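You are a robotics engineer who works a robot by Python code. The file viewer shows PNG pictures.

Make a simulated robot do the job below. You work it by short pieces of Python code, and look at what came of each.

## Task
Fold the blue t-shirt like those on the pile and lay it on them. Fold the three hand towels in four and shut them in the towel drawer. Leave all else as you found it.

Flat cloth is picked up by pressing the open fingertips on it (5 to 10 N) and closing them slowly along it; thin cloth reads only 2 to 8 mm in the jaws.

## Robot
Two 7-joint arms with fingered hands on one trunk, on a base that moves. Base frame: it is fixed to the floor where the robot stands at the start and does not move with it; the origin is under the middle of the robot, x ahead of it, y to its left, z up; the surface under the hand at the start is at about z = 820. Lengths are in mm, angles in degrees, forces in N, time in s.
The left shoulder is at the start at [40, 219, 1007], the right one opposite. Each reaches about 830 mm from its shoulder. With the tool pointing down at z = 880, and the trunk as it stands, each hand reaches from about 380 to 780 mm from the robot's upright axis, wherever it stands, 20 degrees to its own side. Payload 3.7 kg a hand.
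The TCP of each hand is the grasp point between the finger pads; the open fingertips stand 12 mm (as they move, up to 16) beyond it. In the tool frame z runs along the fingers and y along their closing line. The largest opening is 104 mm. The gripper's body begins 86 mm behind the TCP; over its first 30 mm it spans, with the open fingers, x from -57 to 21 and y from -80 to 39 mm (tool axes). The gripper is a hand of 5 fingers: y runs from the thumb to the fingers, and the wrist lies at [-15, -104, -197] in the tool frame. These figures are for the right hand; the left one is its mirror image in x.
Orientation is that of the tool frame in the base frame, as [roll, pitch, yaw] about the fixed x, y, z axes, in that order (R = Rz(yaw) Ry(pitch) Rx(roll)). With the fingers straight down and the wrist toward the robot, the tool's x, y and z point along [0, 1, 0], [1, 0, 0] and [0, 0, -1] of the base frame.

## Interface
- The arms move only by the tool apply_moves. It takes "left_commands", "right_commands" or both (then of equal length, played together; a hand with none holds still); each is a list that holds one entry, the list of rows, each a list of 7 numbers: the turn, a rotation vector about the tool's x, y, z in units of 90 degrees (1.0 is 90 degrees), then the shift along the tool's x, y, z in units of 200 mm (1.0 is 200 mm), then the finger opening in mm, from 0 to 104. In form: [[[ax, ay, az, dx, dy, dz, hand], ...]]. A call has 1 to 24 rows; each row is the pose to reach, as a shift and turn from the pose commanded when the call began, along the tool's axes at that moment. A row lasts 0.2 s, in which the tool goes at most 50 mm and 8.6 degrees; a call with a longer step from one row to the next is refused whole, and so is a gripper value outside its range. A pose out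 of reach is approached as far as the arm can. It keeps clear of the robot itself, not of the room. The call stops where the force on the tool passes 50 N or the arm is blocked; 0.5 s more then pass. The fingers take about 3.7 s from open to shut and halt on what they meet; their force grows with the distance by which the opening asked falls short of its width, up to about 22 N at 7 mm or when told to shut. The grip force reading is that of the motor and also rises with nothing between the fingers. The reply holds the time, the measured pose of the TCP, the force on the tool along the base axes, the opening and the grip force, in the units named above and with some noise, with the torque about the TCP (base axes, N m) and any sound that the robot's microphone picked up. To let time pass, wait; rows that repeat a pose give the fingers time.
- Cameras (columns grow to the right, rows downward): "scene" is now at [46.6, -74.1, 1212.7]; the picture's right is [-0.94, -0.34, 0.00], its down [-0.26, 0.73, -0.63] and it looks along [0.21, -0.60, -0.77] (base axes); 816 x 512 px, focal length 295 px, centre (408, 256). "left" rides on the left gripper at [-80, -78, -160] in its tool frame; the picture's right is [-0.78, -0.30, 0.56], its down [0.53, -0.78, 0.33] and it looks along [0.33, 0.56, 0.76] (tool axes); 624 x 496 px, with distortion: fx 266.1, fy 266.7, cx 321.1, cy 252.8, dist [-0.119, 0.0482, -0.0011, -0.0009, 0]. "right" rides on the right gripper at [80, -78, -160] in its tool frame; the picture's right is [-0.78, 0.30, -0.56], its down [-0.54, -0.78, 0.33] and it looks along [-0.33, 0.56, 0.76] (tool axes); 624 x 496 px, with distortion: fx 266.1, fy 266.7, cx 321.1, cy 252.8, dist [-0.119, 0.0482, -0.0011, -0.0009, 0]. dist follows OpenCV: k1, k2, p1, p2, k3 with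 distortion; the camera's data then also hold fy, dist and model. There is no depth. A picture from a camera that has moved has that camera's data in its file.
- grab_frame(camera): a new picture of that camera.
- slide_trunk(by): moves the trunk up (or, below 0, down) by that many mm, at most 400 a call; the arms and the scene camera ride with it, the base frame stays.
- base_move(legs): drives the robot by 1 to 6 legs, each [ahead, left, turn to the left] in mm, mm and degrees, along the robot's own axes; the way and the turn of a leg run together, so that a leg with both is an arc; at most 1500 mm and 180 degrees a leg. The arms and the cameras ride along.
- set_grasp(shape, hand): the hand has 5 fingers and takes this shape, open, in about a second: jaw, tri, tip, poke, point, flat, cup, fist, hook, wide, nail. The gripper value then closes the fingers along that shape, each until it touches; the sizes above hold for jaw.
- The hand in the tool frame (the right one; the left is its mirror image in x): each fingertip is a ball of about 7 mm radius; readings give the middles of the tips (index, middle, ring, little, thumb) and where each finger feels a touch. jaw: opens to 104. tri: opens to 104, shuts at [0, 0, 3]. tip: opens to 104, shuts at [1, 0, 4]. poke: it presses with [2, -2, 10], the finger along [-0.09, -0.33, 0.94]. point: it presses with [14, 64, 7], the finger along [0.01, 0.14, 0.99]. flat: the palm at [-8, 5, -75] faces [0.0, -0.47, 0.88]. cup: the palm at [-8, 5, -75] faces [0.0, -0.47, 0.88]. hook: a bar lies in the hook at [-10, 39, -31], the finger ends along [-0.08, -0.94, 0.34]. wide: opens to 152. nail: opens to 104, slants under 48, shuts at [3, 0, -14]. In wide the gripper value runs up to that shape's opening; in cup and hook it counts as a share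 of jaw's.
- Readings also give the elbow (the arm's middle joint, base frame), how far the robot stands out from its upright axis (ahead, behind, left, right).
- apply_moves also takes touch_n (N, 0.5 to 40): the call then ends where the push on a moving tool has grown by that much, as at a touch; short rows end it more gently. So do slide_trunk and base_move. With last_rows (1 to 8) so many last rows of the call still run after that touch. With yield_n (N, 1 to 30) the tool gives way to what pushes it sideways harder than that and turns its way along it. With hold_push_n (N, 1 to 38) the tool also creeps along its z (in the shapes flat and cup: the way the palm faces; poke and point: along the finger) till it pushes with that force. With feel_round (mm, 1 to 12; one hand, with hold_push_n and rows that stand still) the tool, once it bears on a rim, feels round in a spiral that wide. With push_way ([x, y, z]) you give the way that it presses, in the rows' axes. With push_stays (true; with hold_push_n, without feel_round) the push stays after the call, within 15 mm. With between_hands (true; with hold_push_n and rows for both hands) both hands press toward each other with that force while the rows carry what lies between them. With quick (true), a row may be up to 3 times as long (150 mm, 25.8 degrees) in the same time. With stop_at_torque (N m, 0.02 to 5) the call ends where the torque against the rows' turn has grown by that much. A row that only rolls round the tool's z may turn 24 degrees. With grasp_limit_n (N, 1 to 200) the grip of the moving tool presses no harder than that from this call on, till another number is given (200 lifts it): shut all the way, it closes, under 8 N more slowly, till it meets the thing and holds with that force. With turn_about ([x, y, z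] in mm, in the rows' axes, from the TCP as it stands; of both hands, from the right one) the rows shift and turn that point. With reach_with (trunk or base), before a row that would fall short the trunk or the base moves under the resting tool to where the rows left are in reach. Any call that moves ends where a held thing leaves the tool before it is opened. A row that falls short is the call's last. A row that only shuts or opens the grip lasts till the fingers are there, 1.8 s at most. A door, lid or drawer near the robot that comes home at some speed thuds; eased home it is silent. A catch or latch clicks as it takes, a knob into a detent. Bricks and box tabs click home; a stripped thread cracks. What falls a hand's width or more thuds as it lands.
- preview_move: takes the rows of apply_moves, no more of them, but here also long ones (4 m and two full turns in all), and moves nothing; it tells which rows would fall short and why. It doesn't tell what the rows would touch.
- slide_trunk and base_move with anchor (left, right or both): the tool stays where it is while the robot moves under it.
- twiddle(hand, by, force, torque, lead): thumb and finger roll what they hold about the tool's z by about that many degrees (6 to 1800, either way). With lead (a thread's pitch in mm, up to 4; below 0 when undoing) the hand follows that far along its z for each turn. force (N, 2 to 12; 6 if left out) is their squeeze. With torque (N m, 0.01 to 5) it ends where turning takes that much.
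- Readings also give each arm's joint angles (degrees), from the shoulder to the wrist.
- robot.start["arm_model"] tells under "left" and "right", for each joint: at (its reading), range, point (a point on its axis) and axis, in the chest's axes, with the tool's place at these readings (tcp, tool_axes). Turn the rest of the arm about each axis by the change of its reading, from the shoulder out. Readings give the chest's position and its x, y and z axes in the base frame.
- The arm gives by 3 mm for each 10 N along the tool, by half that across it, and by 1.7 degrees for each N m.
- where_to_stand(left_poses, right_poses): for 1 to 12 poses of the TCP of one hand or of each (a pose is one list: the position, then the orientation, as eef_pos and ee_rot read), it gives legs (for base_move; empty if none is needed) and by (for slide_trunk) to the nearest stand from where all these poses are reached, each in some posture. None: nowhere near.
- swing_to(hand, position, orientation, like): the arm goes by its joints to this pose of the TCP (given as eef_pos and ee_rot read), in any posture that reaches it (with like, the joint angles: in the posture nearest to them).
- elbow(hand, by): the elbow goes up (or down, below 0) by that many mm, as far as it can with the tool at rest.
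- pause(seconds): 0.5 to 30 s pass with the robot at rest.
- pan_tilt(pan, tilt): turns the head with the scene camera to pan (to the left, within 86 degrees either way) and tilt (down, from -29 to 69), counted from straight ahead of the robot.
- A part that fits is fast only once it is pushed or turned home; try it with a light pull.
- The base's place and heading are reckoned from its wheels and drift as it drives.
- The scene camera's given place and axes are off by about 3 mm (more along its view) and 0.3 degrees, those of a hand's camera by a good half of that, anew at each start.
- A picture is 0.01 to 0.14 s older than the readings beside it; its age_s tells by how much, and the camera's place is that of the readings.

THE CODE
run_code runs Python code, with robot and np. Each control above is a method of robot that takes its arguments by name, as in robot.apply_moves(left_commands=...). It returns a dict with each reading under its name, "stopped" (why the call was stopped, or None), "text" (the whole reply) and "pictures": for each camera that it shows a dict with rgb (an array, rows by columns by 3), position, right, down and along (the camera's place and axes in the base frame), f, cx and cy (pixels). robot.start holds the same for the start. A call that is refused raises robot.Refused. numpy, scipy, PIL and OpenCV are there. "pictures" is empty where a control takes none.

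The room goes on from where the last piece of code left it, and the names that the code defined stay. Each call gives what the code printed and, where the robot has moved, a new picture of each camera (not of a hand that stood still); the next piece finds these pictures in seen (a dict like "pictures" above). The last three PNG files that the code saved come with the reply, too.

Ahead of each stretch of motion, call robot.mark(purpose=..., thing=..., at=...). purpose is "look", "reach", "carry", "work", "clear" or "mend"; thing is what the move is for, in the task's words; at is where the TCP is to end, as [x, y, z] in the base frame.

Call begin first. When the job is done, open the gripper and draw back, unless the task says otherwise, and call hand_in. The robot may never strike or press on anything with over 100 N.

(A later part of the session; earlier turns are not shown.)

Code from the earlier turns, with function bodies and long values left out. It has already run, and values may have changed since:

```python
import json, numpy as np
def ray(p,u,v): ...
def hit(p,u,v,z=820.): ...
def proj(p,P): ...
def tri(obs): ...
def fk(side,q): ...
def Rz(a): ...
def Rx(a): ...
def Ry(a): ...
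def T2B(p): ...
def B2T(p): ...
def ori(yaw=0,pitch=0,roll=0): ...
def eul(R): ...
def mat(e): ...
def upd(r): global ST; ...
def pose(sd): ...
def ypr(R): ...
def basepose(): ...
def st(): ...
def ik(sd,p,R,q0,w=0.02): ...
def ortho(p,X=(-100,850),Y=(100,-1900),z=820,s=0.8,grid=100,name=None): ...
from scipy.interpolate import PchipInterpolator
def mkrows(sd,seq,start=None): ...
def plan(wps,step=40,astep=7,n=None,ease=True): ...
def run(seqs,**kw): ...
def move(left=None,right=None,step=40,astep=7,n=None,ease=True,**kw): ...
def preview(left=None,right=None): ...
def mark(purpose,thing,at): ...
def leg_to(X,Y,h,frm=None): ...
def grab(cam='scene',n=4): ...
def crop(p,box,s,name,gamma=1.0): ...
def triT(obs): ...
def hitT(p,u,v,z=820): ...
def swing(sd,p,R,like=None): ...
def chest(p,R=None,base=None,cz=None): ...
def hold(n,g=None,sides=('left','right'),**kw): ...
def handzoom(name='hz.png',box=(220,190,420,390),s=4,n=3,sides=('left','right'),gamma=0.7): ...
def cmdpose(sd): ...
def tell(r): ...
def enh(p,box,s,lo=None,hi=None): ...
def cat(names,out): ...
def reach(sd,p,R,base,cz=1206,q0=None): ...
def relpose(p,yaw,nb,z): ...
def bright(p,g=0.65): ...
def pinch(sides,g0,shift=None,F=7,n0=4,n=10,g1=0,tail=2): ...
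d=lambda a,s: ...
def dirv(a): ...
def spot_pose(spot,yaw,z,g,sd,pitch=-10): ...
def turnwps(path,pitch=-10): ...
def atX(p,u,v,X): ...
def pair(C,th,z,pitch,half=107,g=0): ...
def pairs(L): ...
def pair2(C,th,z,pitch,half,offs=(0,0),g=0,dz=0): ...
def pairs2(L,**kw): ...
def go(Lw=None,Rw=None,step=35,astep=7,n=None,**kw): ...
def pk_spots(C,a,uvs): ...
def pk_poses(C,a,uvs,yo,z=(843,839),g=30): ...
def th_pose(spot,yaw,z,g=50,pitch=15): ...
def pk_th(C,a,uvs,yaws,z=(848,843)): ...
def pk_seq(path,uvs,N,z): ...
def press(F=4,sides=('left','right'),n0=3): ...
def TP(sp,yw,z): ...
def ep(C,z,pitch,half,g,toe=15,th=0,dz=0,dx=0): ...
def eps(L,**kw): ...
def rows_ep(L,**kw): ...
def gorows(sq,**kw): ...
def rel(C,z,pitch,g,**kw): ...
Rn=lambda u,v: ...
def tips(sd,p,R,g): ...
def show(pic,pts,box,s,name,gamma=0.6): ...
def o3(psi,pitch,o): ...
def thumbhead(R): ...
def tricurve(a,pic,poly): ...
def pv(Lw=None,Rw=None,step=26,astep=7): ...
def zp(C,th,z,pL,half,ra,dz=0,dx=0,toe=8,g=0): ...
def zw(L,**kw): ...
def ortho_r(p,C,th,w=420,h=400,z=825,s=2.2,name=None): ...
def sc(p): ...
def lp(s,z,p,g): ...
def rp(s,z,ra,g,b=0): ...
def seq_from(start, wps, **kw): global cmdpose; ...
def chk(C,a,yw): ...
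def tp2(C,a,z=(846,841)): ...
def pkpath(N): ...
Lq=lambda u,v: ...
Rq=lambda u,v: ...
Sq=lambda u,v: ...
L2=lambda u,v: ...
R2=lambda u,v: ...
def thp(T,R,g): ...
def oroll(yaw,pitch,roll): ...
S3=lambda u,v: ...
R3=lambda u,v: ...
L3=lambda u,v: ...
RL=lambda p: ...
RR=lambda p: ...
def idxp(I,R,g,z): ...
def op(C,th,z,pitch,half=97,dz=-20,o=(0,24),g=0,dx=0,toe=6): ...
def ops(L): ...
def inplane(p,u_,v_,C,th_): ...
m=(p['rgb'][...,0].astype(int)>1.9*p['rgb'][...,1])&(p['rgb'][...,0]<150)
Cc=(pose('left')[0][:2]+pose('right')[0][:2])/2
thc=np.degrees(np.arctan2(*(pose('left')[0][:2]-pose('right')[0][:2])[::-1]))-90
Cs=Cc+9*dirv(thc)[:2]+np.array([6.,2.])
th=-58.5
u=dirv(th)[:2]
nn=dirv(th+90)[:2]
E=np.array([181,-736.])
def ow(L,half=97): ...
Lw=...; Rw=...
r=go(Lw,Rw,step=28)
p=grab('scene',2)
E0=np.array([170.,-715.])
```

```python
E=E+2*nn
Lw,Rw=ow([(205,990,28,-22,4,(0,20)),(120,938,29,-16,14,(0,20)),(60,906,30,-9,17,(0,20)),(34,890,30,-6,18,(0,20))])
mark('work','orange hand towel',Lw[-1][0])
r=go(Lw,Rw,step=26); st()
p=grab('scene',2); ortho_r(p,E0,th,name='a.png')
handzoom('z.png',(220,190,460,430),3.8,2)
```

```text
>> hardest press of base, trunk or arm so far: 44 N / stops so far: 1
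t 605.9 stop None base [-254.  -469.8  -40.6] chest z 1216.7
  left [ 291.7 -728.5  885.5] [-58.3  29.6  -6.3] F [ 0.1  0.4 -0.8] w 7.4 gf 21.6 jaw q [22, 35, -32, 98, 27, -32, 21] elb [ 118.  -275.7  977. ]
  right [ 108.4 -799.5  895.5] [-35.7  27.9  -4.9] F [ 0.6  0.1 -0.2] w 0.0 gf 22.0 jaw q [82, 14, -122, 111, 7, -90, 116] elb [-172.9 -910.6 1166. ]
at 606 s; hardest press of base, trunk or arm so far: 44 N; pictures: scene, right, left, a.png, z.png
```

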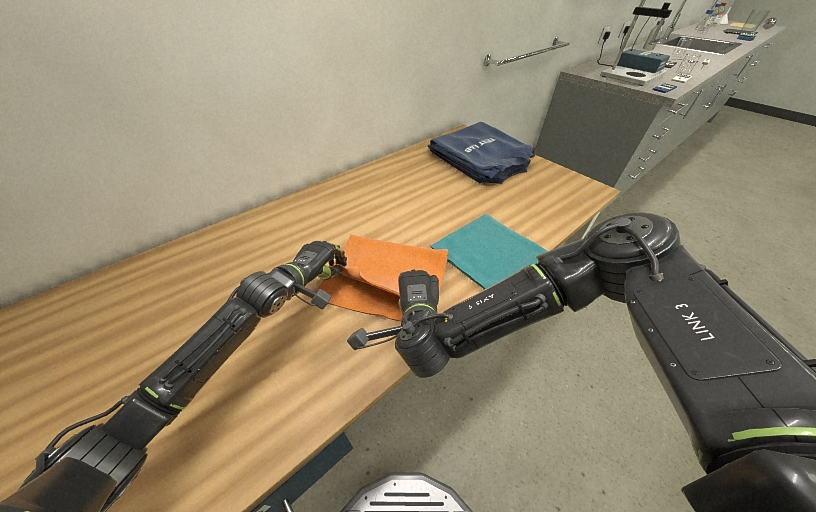

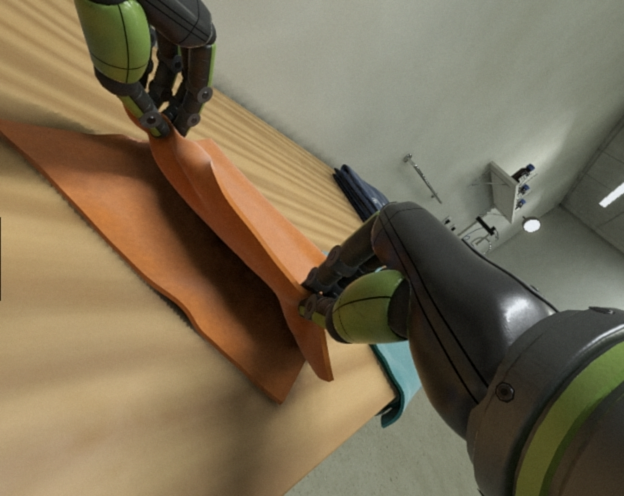

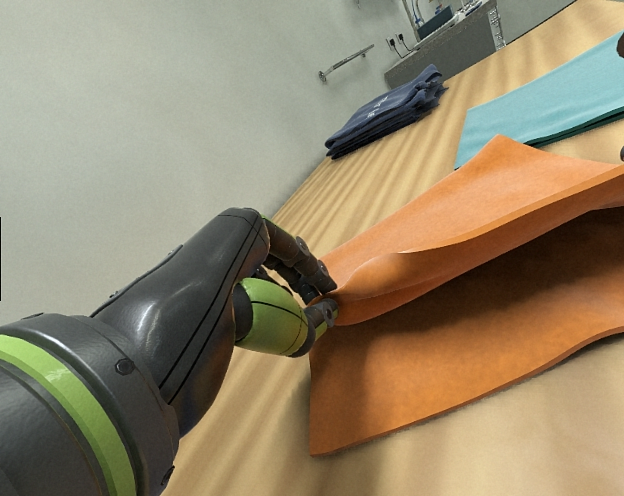

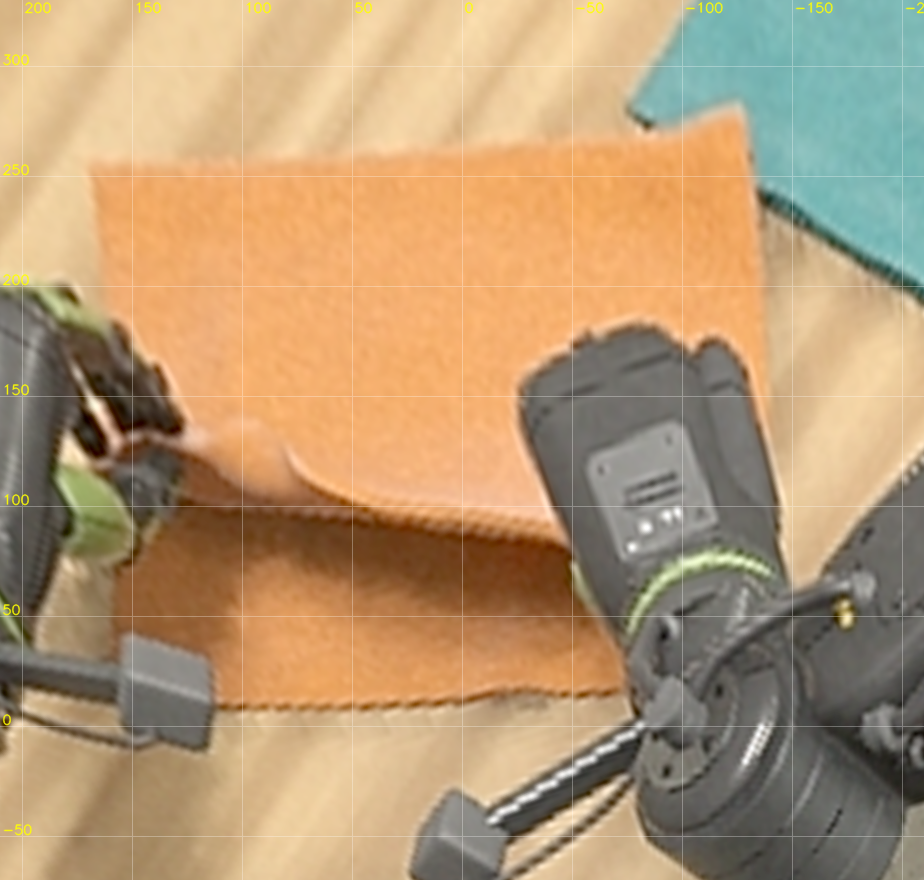

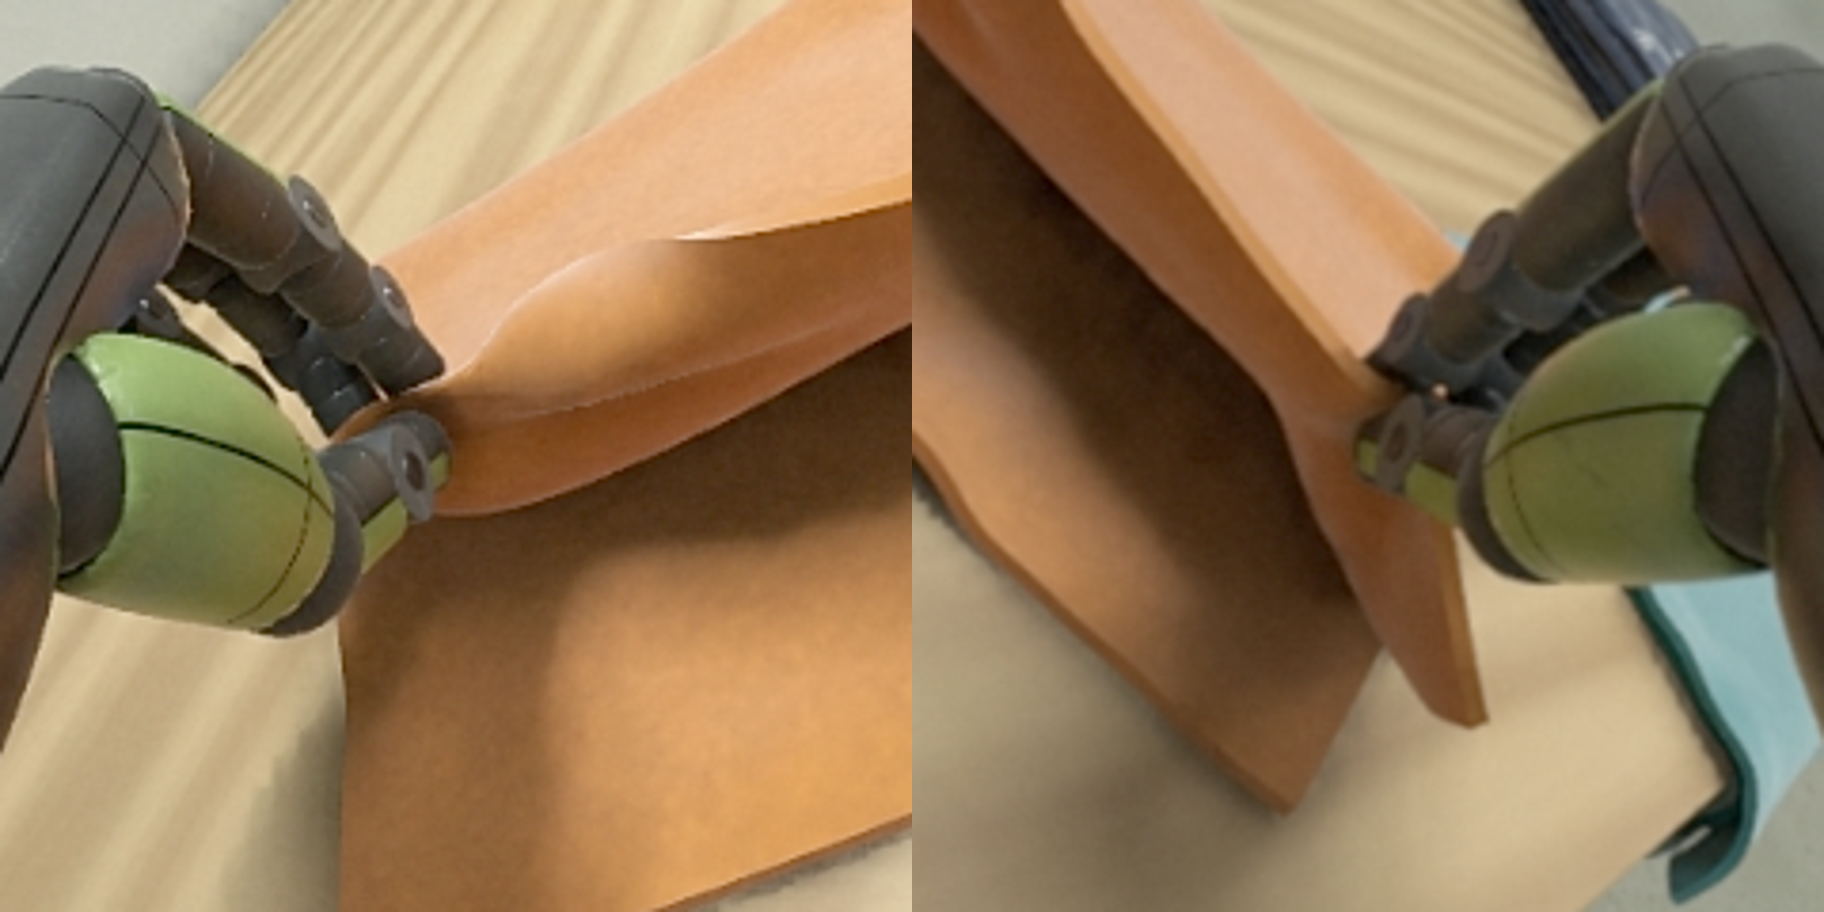

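```python
Lw,Rw=ow([(28,870,29,-2,18,(0,20)),(21,849,27,1,18,(0,20))])
r=go(Lw,Rw,step=12)
if r and not r['stopped']:
    mark('clear','orange hand towel',op(E-10*u,th,860,8,97,dz=1,o=(0,20),dx=14)[0][0])
    W=[op(E+s*u,th,z,p_,97,dz=dz,o=(0,20),dx=dx,g=g) for s,z,p_,dz,dx,g in [(12,849,20,1.5,18,20),(0,848,12,2,17,42),(-12,849,6,2,14,58)]]
    r=run(plan({'left':[w[0] for w in W],'right':[w[1] for w in W]},n=11,ease=False))
st()
p=grab('scene',2); ortho_r(p,E0,th,name='a.png')
handzoom('z.png',(220,190,460,430),3.8,2)
```

```text
>> hardest press of base, trunk or arm so far: 44 N / stops so far: 1
  >> hardest press of base, trunk or arm so far: 44 N / stops so far: 1
t 610.4 stop None base [-254.  -469.8  -40.6] chest z 1216.9
  left [ 266.4 -686.2  851.3] [-58.5   6.   -5.8] F [ 0.1  0.4 -0.6] w 56.4 gf 0.0 jaw q [29, 38, -37, 99, 38, -57, 21] elb [ 143.9 -281.5 1000. ]
  right [  87.2 -763.6  847.8] [-38.6   5.4   4.1] F [0.3 0.  0.2] w 56.1 gf 0.0 jaw q [78, 19, -113, 109, 24, -75, 110] elb [-197.2 -922.9 1144. ]
at 610 s; hardest press of base, trunk or arm so far: 44 N; pictures: scene, right, left, a.png, z.png
```

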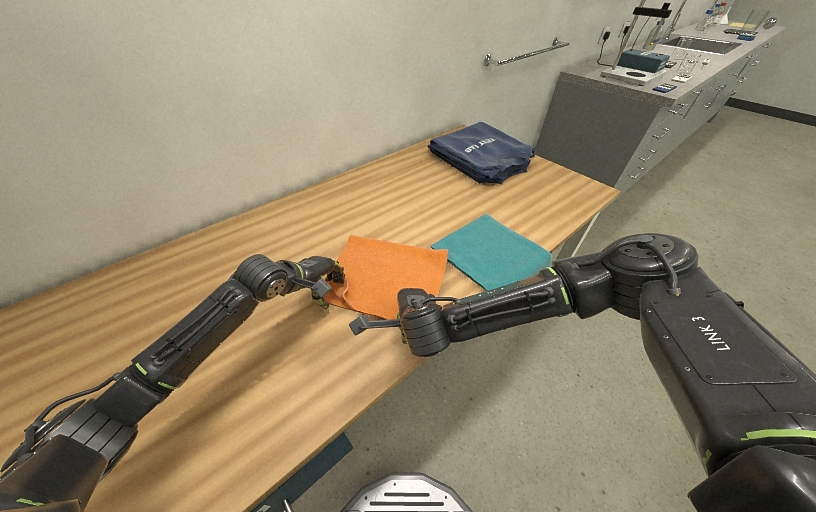

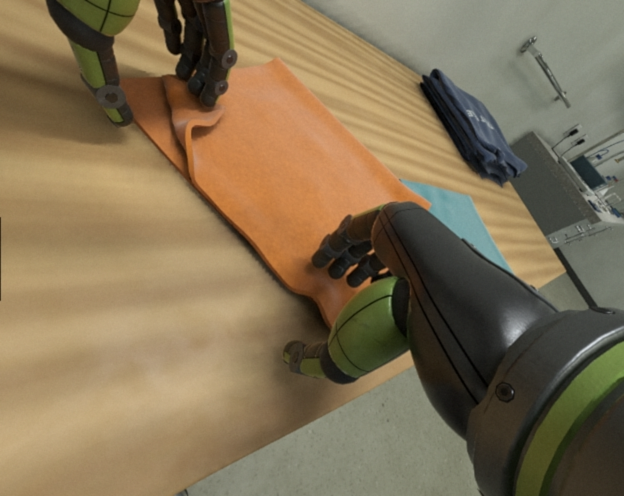

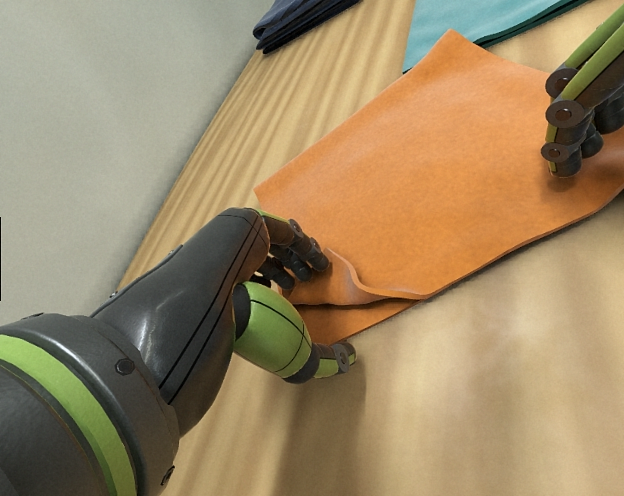

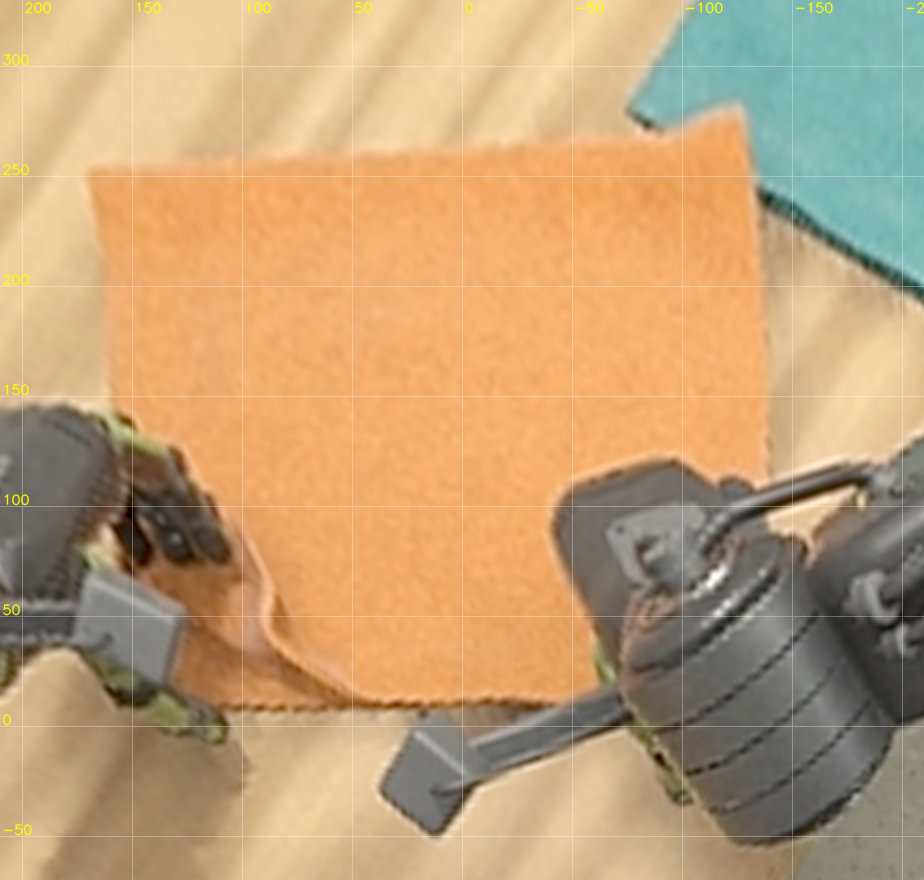

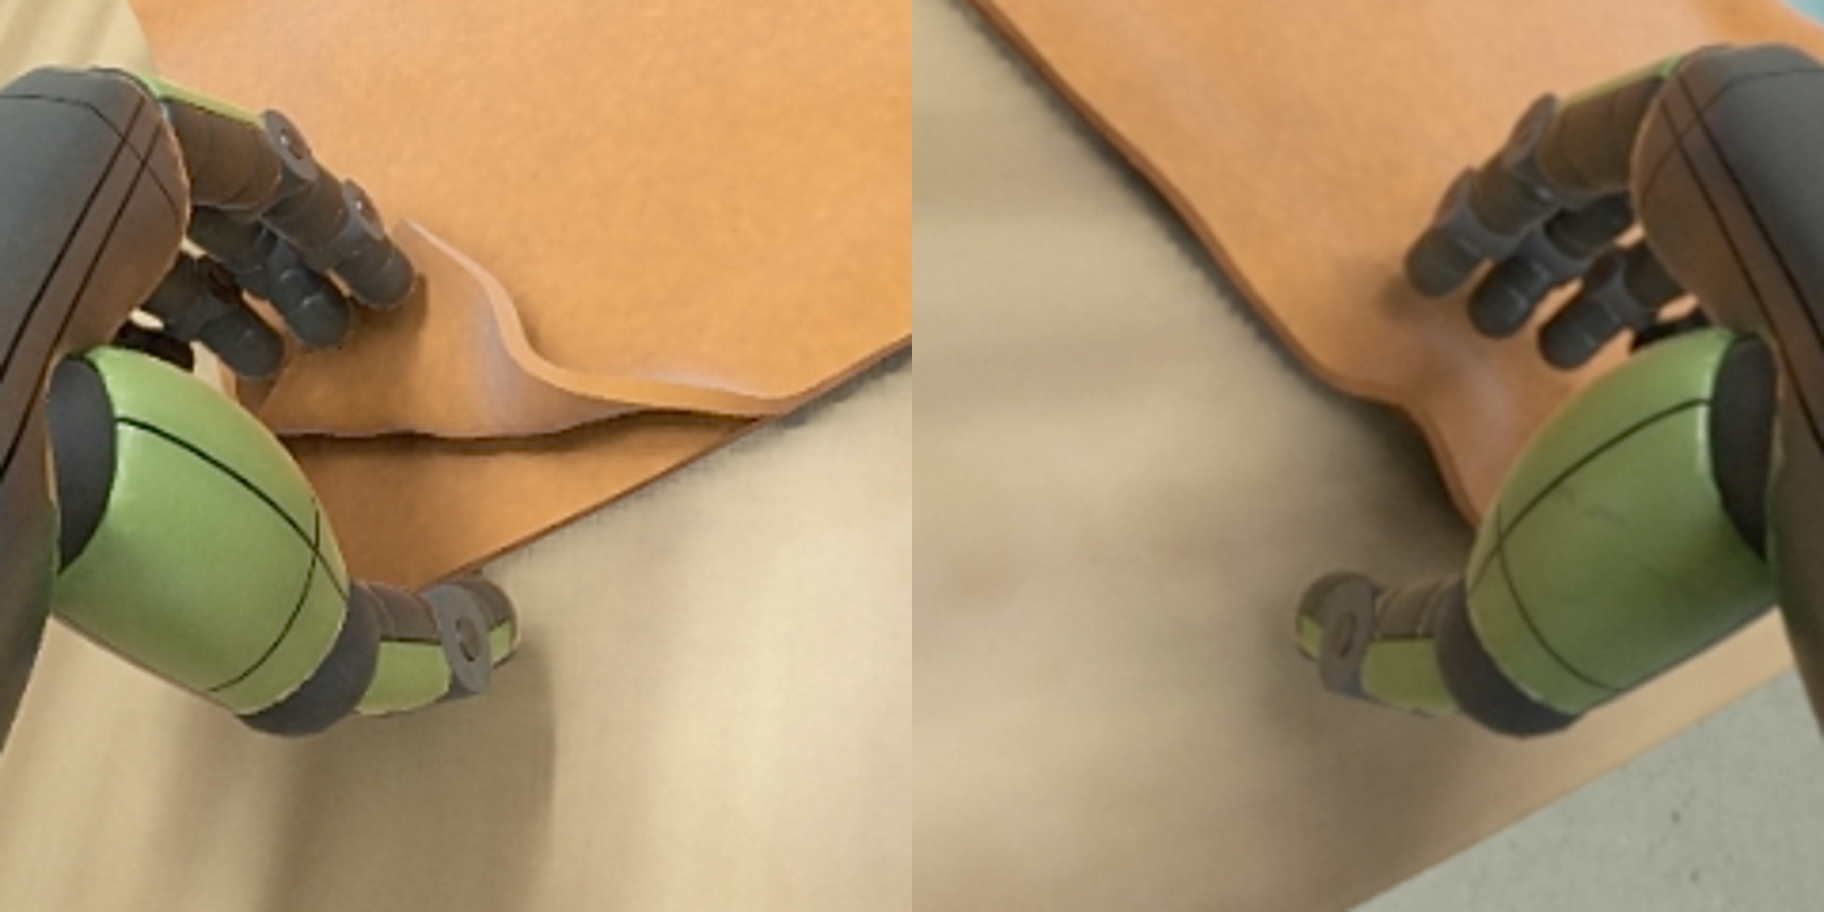

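```python
C0=E0+135*u+4*nn;a0=-56.5
y0=(-30.5,17.5);uvs=[(-90,-70),(80,-70)]
F0=C0+150*dirv(a0+90)[:2];F1=np.array([238.,-815.])
def pkpath(N):
    tt=[0,.35,.68,1];g=PchipInterpolator(tt,[0,.45,.8,1]);f=PchipInterpolator(tt,[0,.15,.55,1])
    v=np.ones(N);v[0]=v[-1]=0.45;v[1]=v[-2]=0.85;uu=np.clip(np.cumsum(v)/v.sum(),0,1)
    out=[]
    for t in uu:
        a=a0+(-90-a0)*float(g(t));F=F0+(F1-F0)*float(f(t)); out.append((F-150*dirv(a+90)[:2],a))
    return out
for C,a in [(C0,a0)]+pkpath(5): print(np.round(pk_spots(C,a,uvs+[(128,-150)])).tolist(),round(a))
L,R=tp2(C0,a0,(851,846))
pL=pose('left')[0];pR=pose('right')[0]
Lw=[(pL+[-2,3,28],ori(-56,7,-4),54),((235,-730,898),ori(-44,11,-2),48),(L[0]+[8,8,24],L[1],40),L]
Rw=[(pR+[0,0,30],ori(-34,7,3),54),((180,-885,905),ori(-6,12,0),46),(R[0]+[-6,3,24],R[1],40),R]
mark('reach','orange hand towel',L[0])
r=go(Lw,Rw,step=28,astep=7.5)
if r and not r['stopped']:
    mark('work','orange hand towel',tp2(*pkpath(4)[-1])[0][0])
    press(3)
p=grab('scene',3); ortho(p,X=(-120,480),Y=(-580,-1250),z=823,s=1.5,grid=50,name='o.png'); st()
```

```text
[[136.0, -792.0], [230.0, -933.0], [190.0, -1018.0]] -56
[[129.0, -770.0], [208.0, -920.0], [160.0, -1000.0]] -62
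[[111.0, -739.0], [164.0, -900.0], [103.0, -971.0]] -72
[[74.0, -721.0], [97.0, -889.0], [25.0, -948.0]] -82
[[39.0, -720.0], [45.0, -890.0], [-33.0, -941.0]] -88
[[18.0, -725.0], [18.0, -895.0], [-62.0, -943.0]] -90
NOT RUN: right hand would fall short: row 13 (row 13: joint 3 at its end (1 is at the shoulder); short by 6.0 mm and 0.0 degrees; the last pose is in reach with the trunk moved by -50.0 mm; with reach_with the robot looks for a place from which the rows are in reach)
t 610.4 stop None base [-254.  -469.8  -40.6] chest z 1216.9
  left [ 266.4 -686.2  851.3] [-58.5   6.   -5.8] F [ 0.1  0.4 -0.6] w 56.4 gf 0.0 jaw q [29, 38, -37, 99, 38, -57, 21] elb [ 143.9 -281.5 1000. ]
  right [  87.2 -763.6  847.8] [-38.6   5.4   4.1] F [0.3 0.  0.2] w 56.1 gf 0.0 jaw q [78, 19, -113, 109, 24, -75, 110] elb [-197.2 -922.9 1144. ]
at 610 s; hardest press of base, trunk or arm so far: 44 N; pictures: scene, o.png
```

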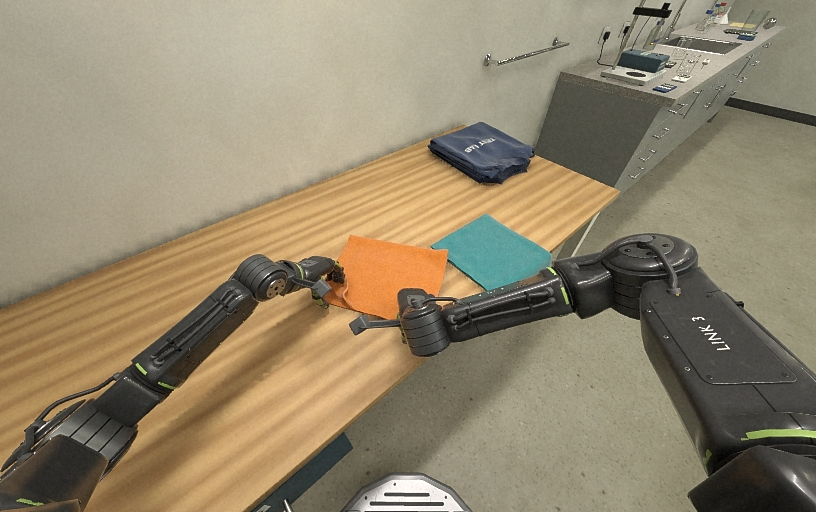

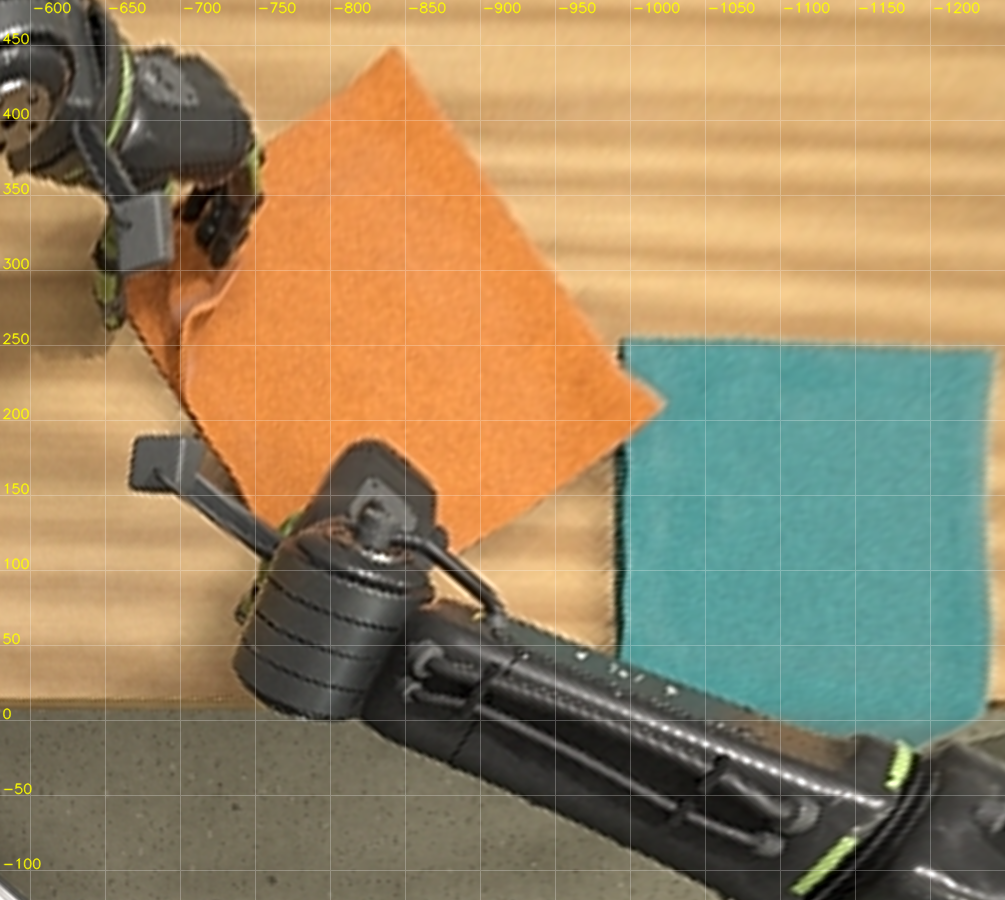

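```python
F1=np.array([243.,-815.])
y0=(-31,12);uvs=[(-96,-70),(73,-72)]
L,R=tp2(C0,a0,(851,846))
camR=R[0]+R[1]@np.array([80,-78,-160.]);print((L[1].T@(camR-L[0])).round())
Lw=[(pL+[-2,3,28],ori(-56,7,-4),54),((235,-730,898),ori(-44,11,-2),48),(L[0]+[8,8,24],L[1],40),L]
Rw=[(pR+[0,0,30],ori(-34,7,3),54),((180,-885,905),ori(-9,12,0),46),(R[0]+[-6,3,24],R[1],40),R]
mark('reach','orange hand towel',L[0])
r=go(Lw,Rw,step=28,astep=7.5)
if r and not r['stopped']:
    mark('work','orange hand towel',tp2(*pkpath(4)[-1])[0][0])
    press(3)
    p=grab('scene',3); ortho(p,X=(-120,480),Y=(-580,-1250),z=823,s=1.5,grid=50,name='o.png'); st()
```

```text
[ -76.   38. -126.]
  >> hardest press of base, trunk or arm so far: 44 N / stops so far: 1
  >> hardest press of base, trunk or arm so far: 44 N / stops so far: 1
  >> hardest press of base, trunk or arm so far: 44 N / stops so far: 1
pressed [('left', array([ 155.9, -800.9,  846.7]), [0.2, 0.6, 2.2]), ('right', array([ 250.8, -922.7,  842.7]), [-0.5, 1.0, 3.0])]
t 615.8 stop None base [-254.  -469.8  -40.6] chest z 1217.6
  left [ 155.9 -800.9  846.7] [-31.1  13.8  -0.3] F [-0.1  0.6  2.2] w 41.9 gf 0.0 jaw q [29, 7, -52, 95, -17, -82, 62] elb [  59.  -423.7  948.1]
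  right [ 250.8 -922.7  842.7] [12.1 13.7  0.1] F [-0.9  0.7  3. ] w 40.3 gf 0.0 jaw q [81, 1, -143, 30, 21, 28, 95] elb [-127.  -862.5 1152.9]
at 616 s; hardest press of base, trunk or arm so far: 44 N; pictures: scene, right, left, o.png
```

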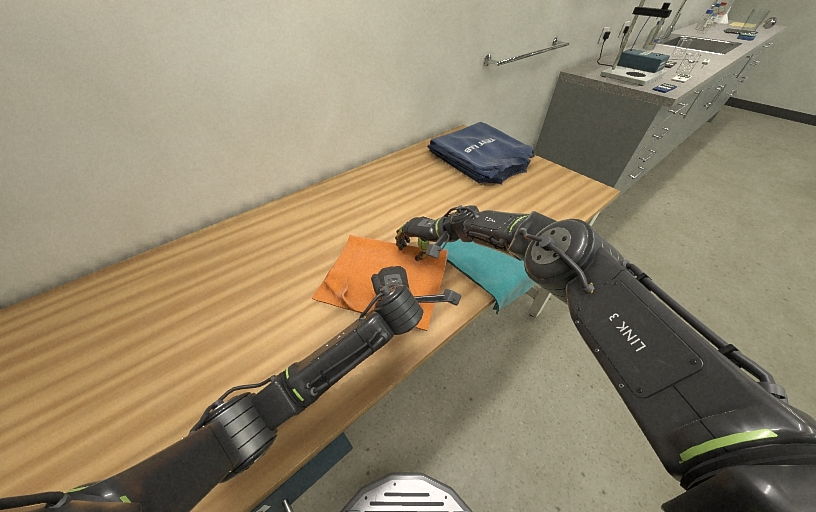

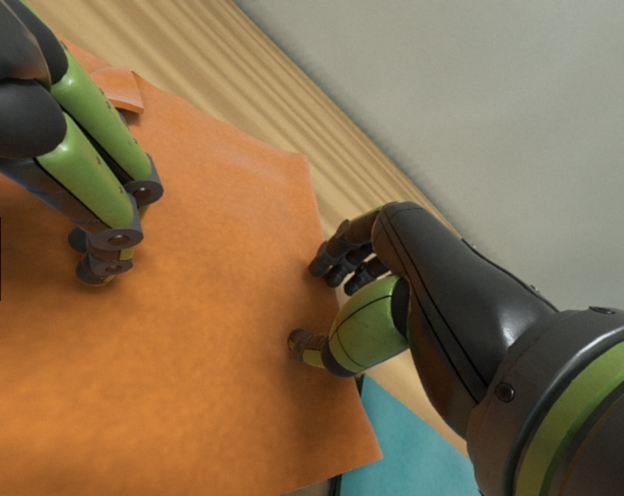

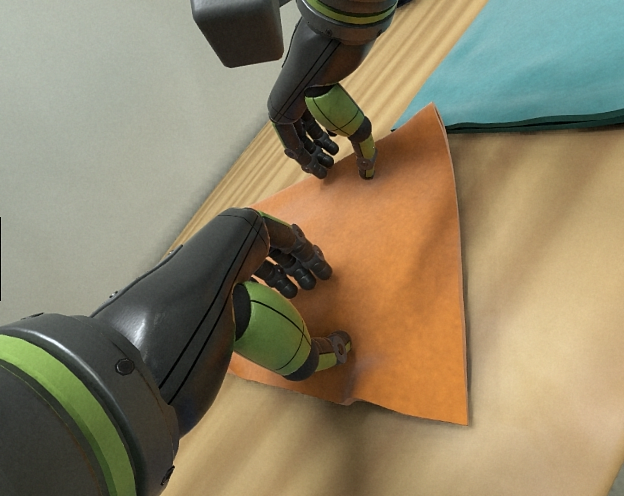

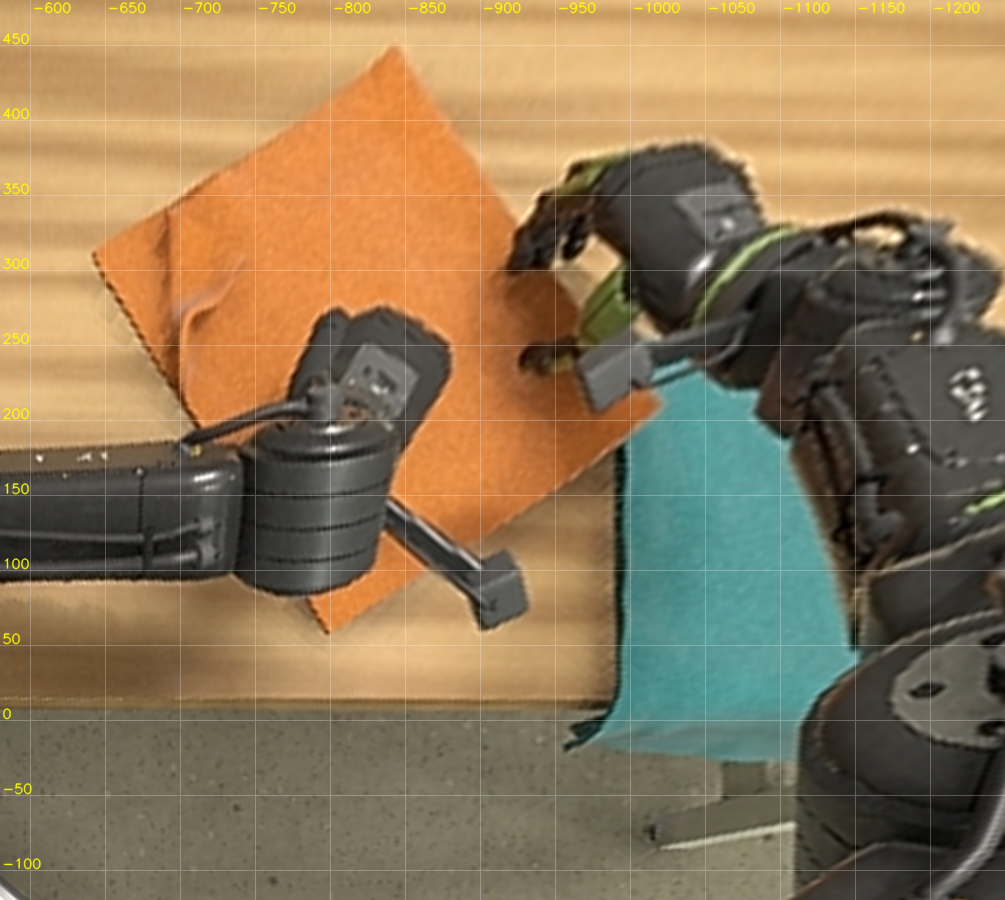

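```python
z=(cmdpose('left')[0][2]-0.2,cmdpose('right')[0][2]-0.2);print(z)
S=[tp2(C,a,z) for C,a in pkpath(18)]
S={'left':[s[0] for s in S],'right':[s[1] for s in S]}
r=robot.preview_move(**{sd+'_commands':[mkrows(sd,s)] for sd,s in S.items()}); print(r['text'][:200])
if r['text'].startswith('every row'): run(S,hold_push_n=3)
p=grab('scene',3); ortho(p,X=(-120,480),Y=(-580,-1300),z=823,s=1.5,grid=50,name='o.png'); st()
```

```text
(np.float64(846.5), np.float64(842.5))
every row is in reach
left fingertips at the last pose, as now bent (base frame): [[37.0, -952.0, 848.0], [54.0, -952.0, 848.0], [71.0, -952.0, 852.0], [86.0, -950.0, 865.0], [42.0, -898.0, 837.0]]
ri
  >> hardest press of base, trunk or arm so far: 44 N / stops so far: 1
t 619.9 stop None base [-254.  -469.8  -40.6] chest z 1217.6
  left [  36.8 -742.4  846.9] [-64.3  13.9   0.4] F [1.4 1.4 6.2] w 41.5 gf 0.0 jaw q [20, 22, -61, 119, -6, -71, 45] elb [  70.  -332.1  939.2]
  right [  50.3 -895.5  842.4] [-21.6  14.4   0.5] F [ 3.6  1.4 11.5] w 42.8 gf 0.0 jaw q [76, 43, -114, 108, 6, -44, 93] elb [-324.6 -973.3 1150.9]
at 621 s; hardest press of base, trunk or arm so far: 44 N; pictures: scene, right, left, o.png
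```

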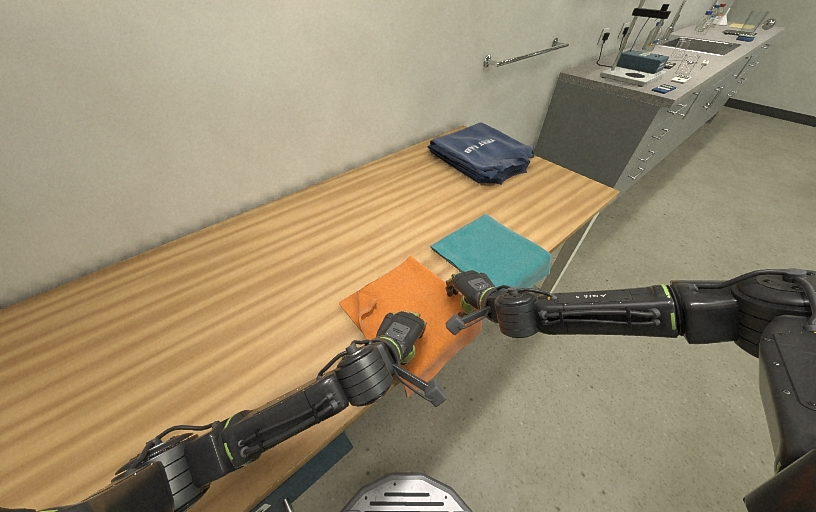

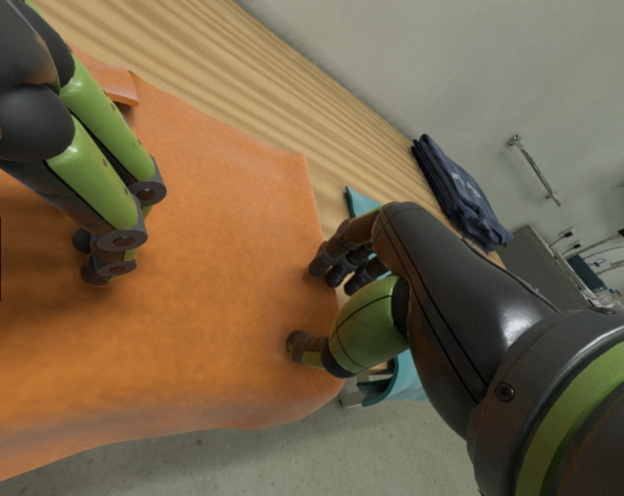

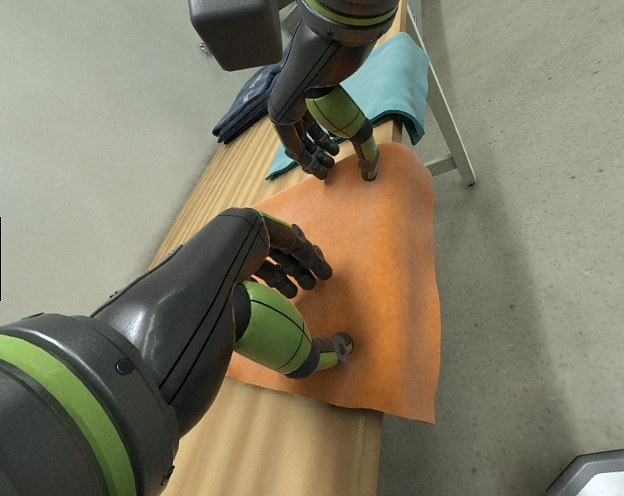

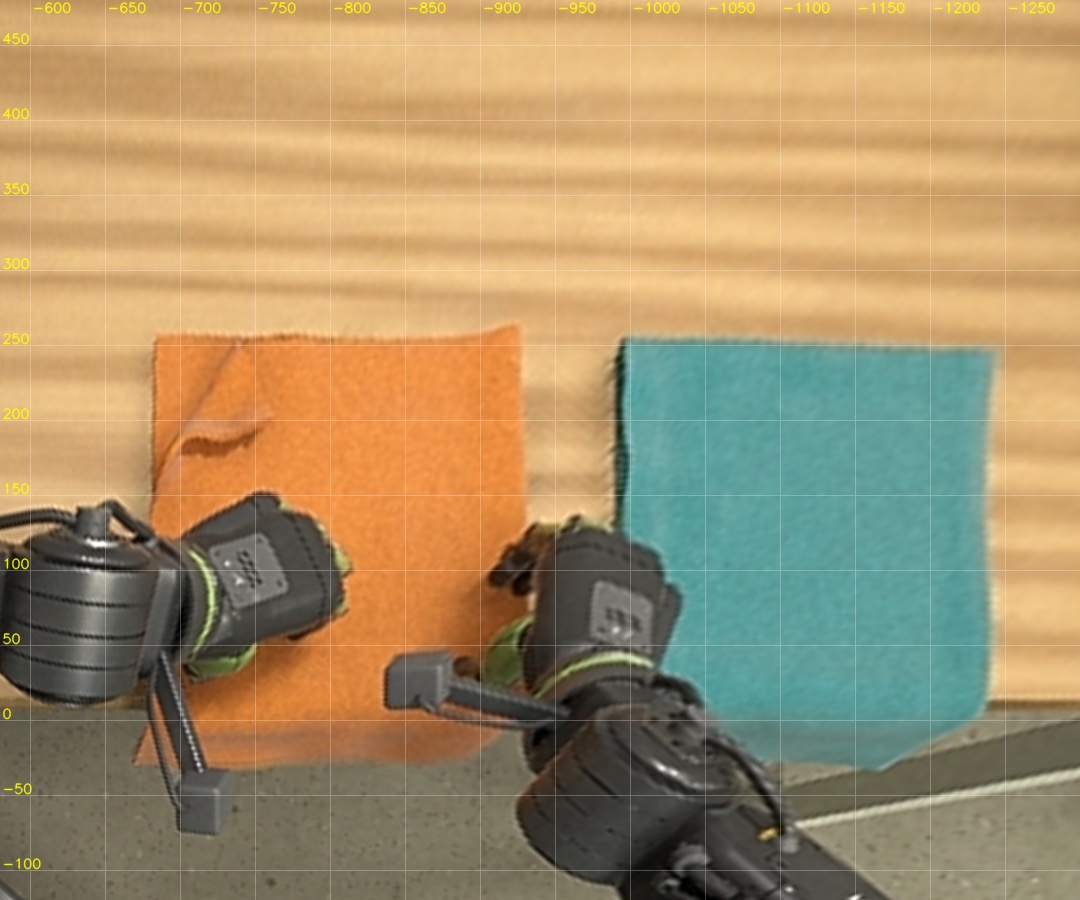

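```python
pL=pose('left')[0];pR=pose('right')[0]
mark('clear','orange hand towel',(227,-632,972))
r=go([(pL+[0,-2,26],ori(-64,14),42),((110,-710,925),ori(-56,28),50),((227,-632,972),ori(-48,48),60)],
     [(pR+[2,0,26],ori(-22,14),42),((25,-905,965),ori(-25,32),55),((-30,-925,1070),ori(-27,55),70)],step=34)
if r and not r['stopped']:
    mark('reach','towel drawer',(-275,-285,790))
    r=upd(robot.base_move(legs=[leg_to(-748,-472,0)])); tell(r)
    r=upd(robot.slide_trunk(by=-181)); tell(r); st()
    Sd=grab('scene',4); pl=grab('left',3); pr=grab('right',3)
    crop(Sd,(250,150,650,290),4,'s.png',0.8); crop(pl,(280,100,560,360),3.6,'l.png',0.7)
```

```text
>> hardest press of base, trunk or arm so far: 44 N / stops so far: 1
  >> hardest press of base, trunk or arm so far: 44 N / stops so far: 1
  >> hardest press of base, trunk or arm so far: 44 N / stops so far: 1
t 630.0 stop None base [-749.6 -476.5    0.3] chest z 1035.1
  left [-287.1 -278.8  790.6] [-6.9 48.  -0.1] F [-0.3  0.4 -0.5] w 59.5 gf 0.1 jaw q [1, 50, -33, 132, -34, -45, 75] elb [-696.2  -20.5  825.9]
  right [-286.5 -669.   885.7] [15.4 54.9 -1. ] F [ 0.4  0.3 -0.6] w 69.1 gf 0.0 jaw q [75, 74, -106, 140, -39, -58, 110] elb [-607.  -995.4 1003.9]
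at 630 s; hardest press of base, trunk or arm so far: 44 N; pictures: scene, right, left, s.png, l.png
```

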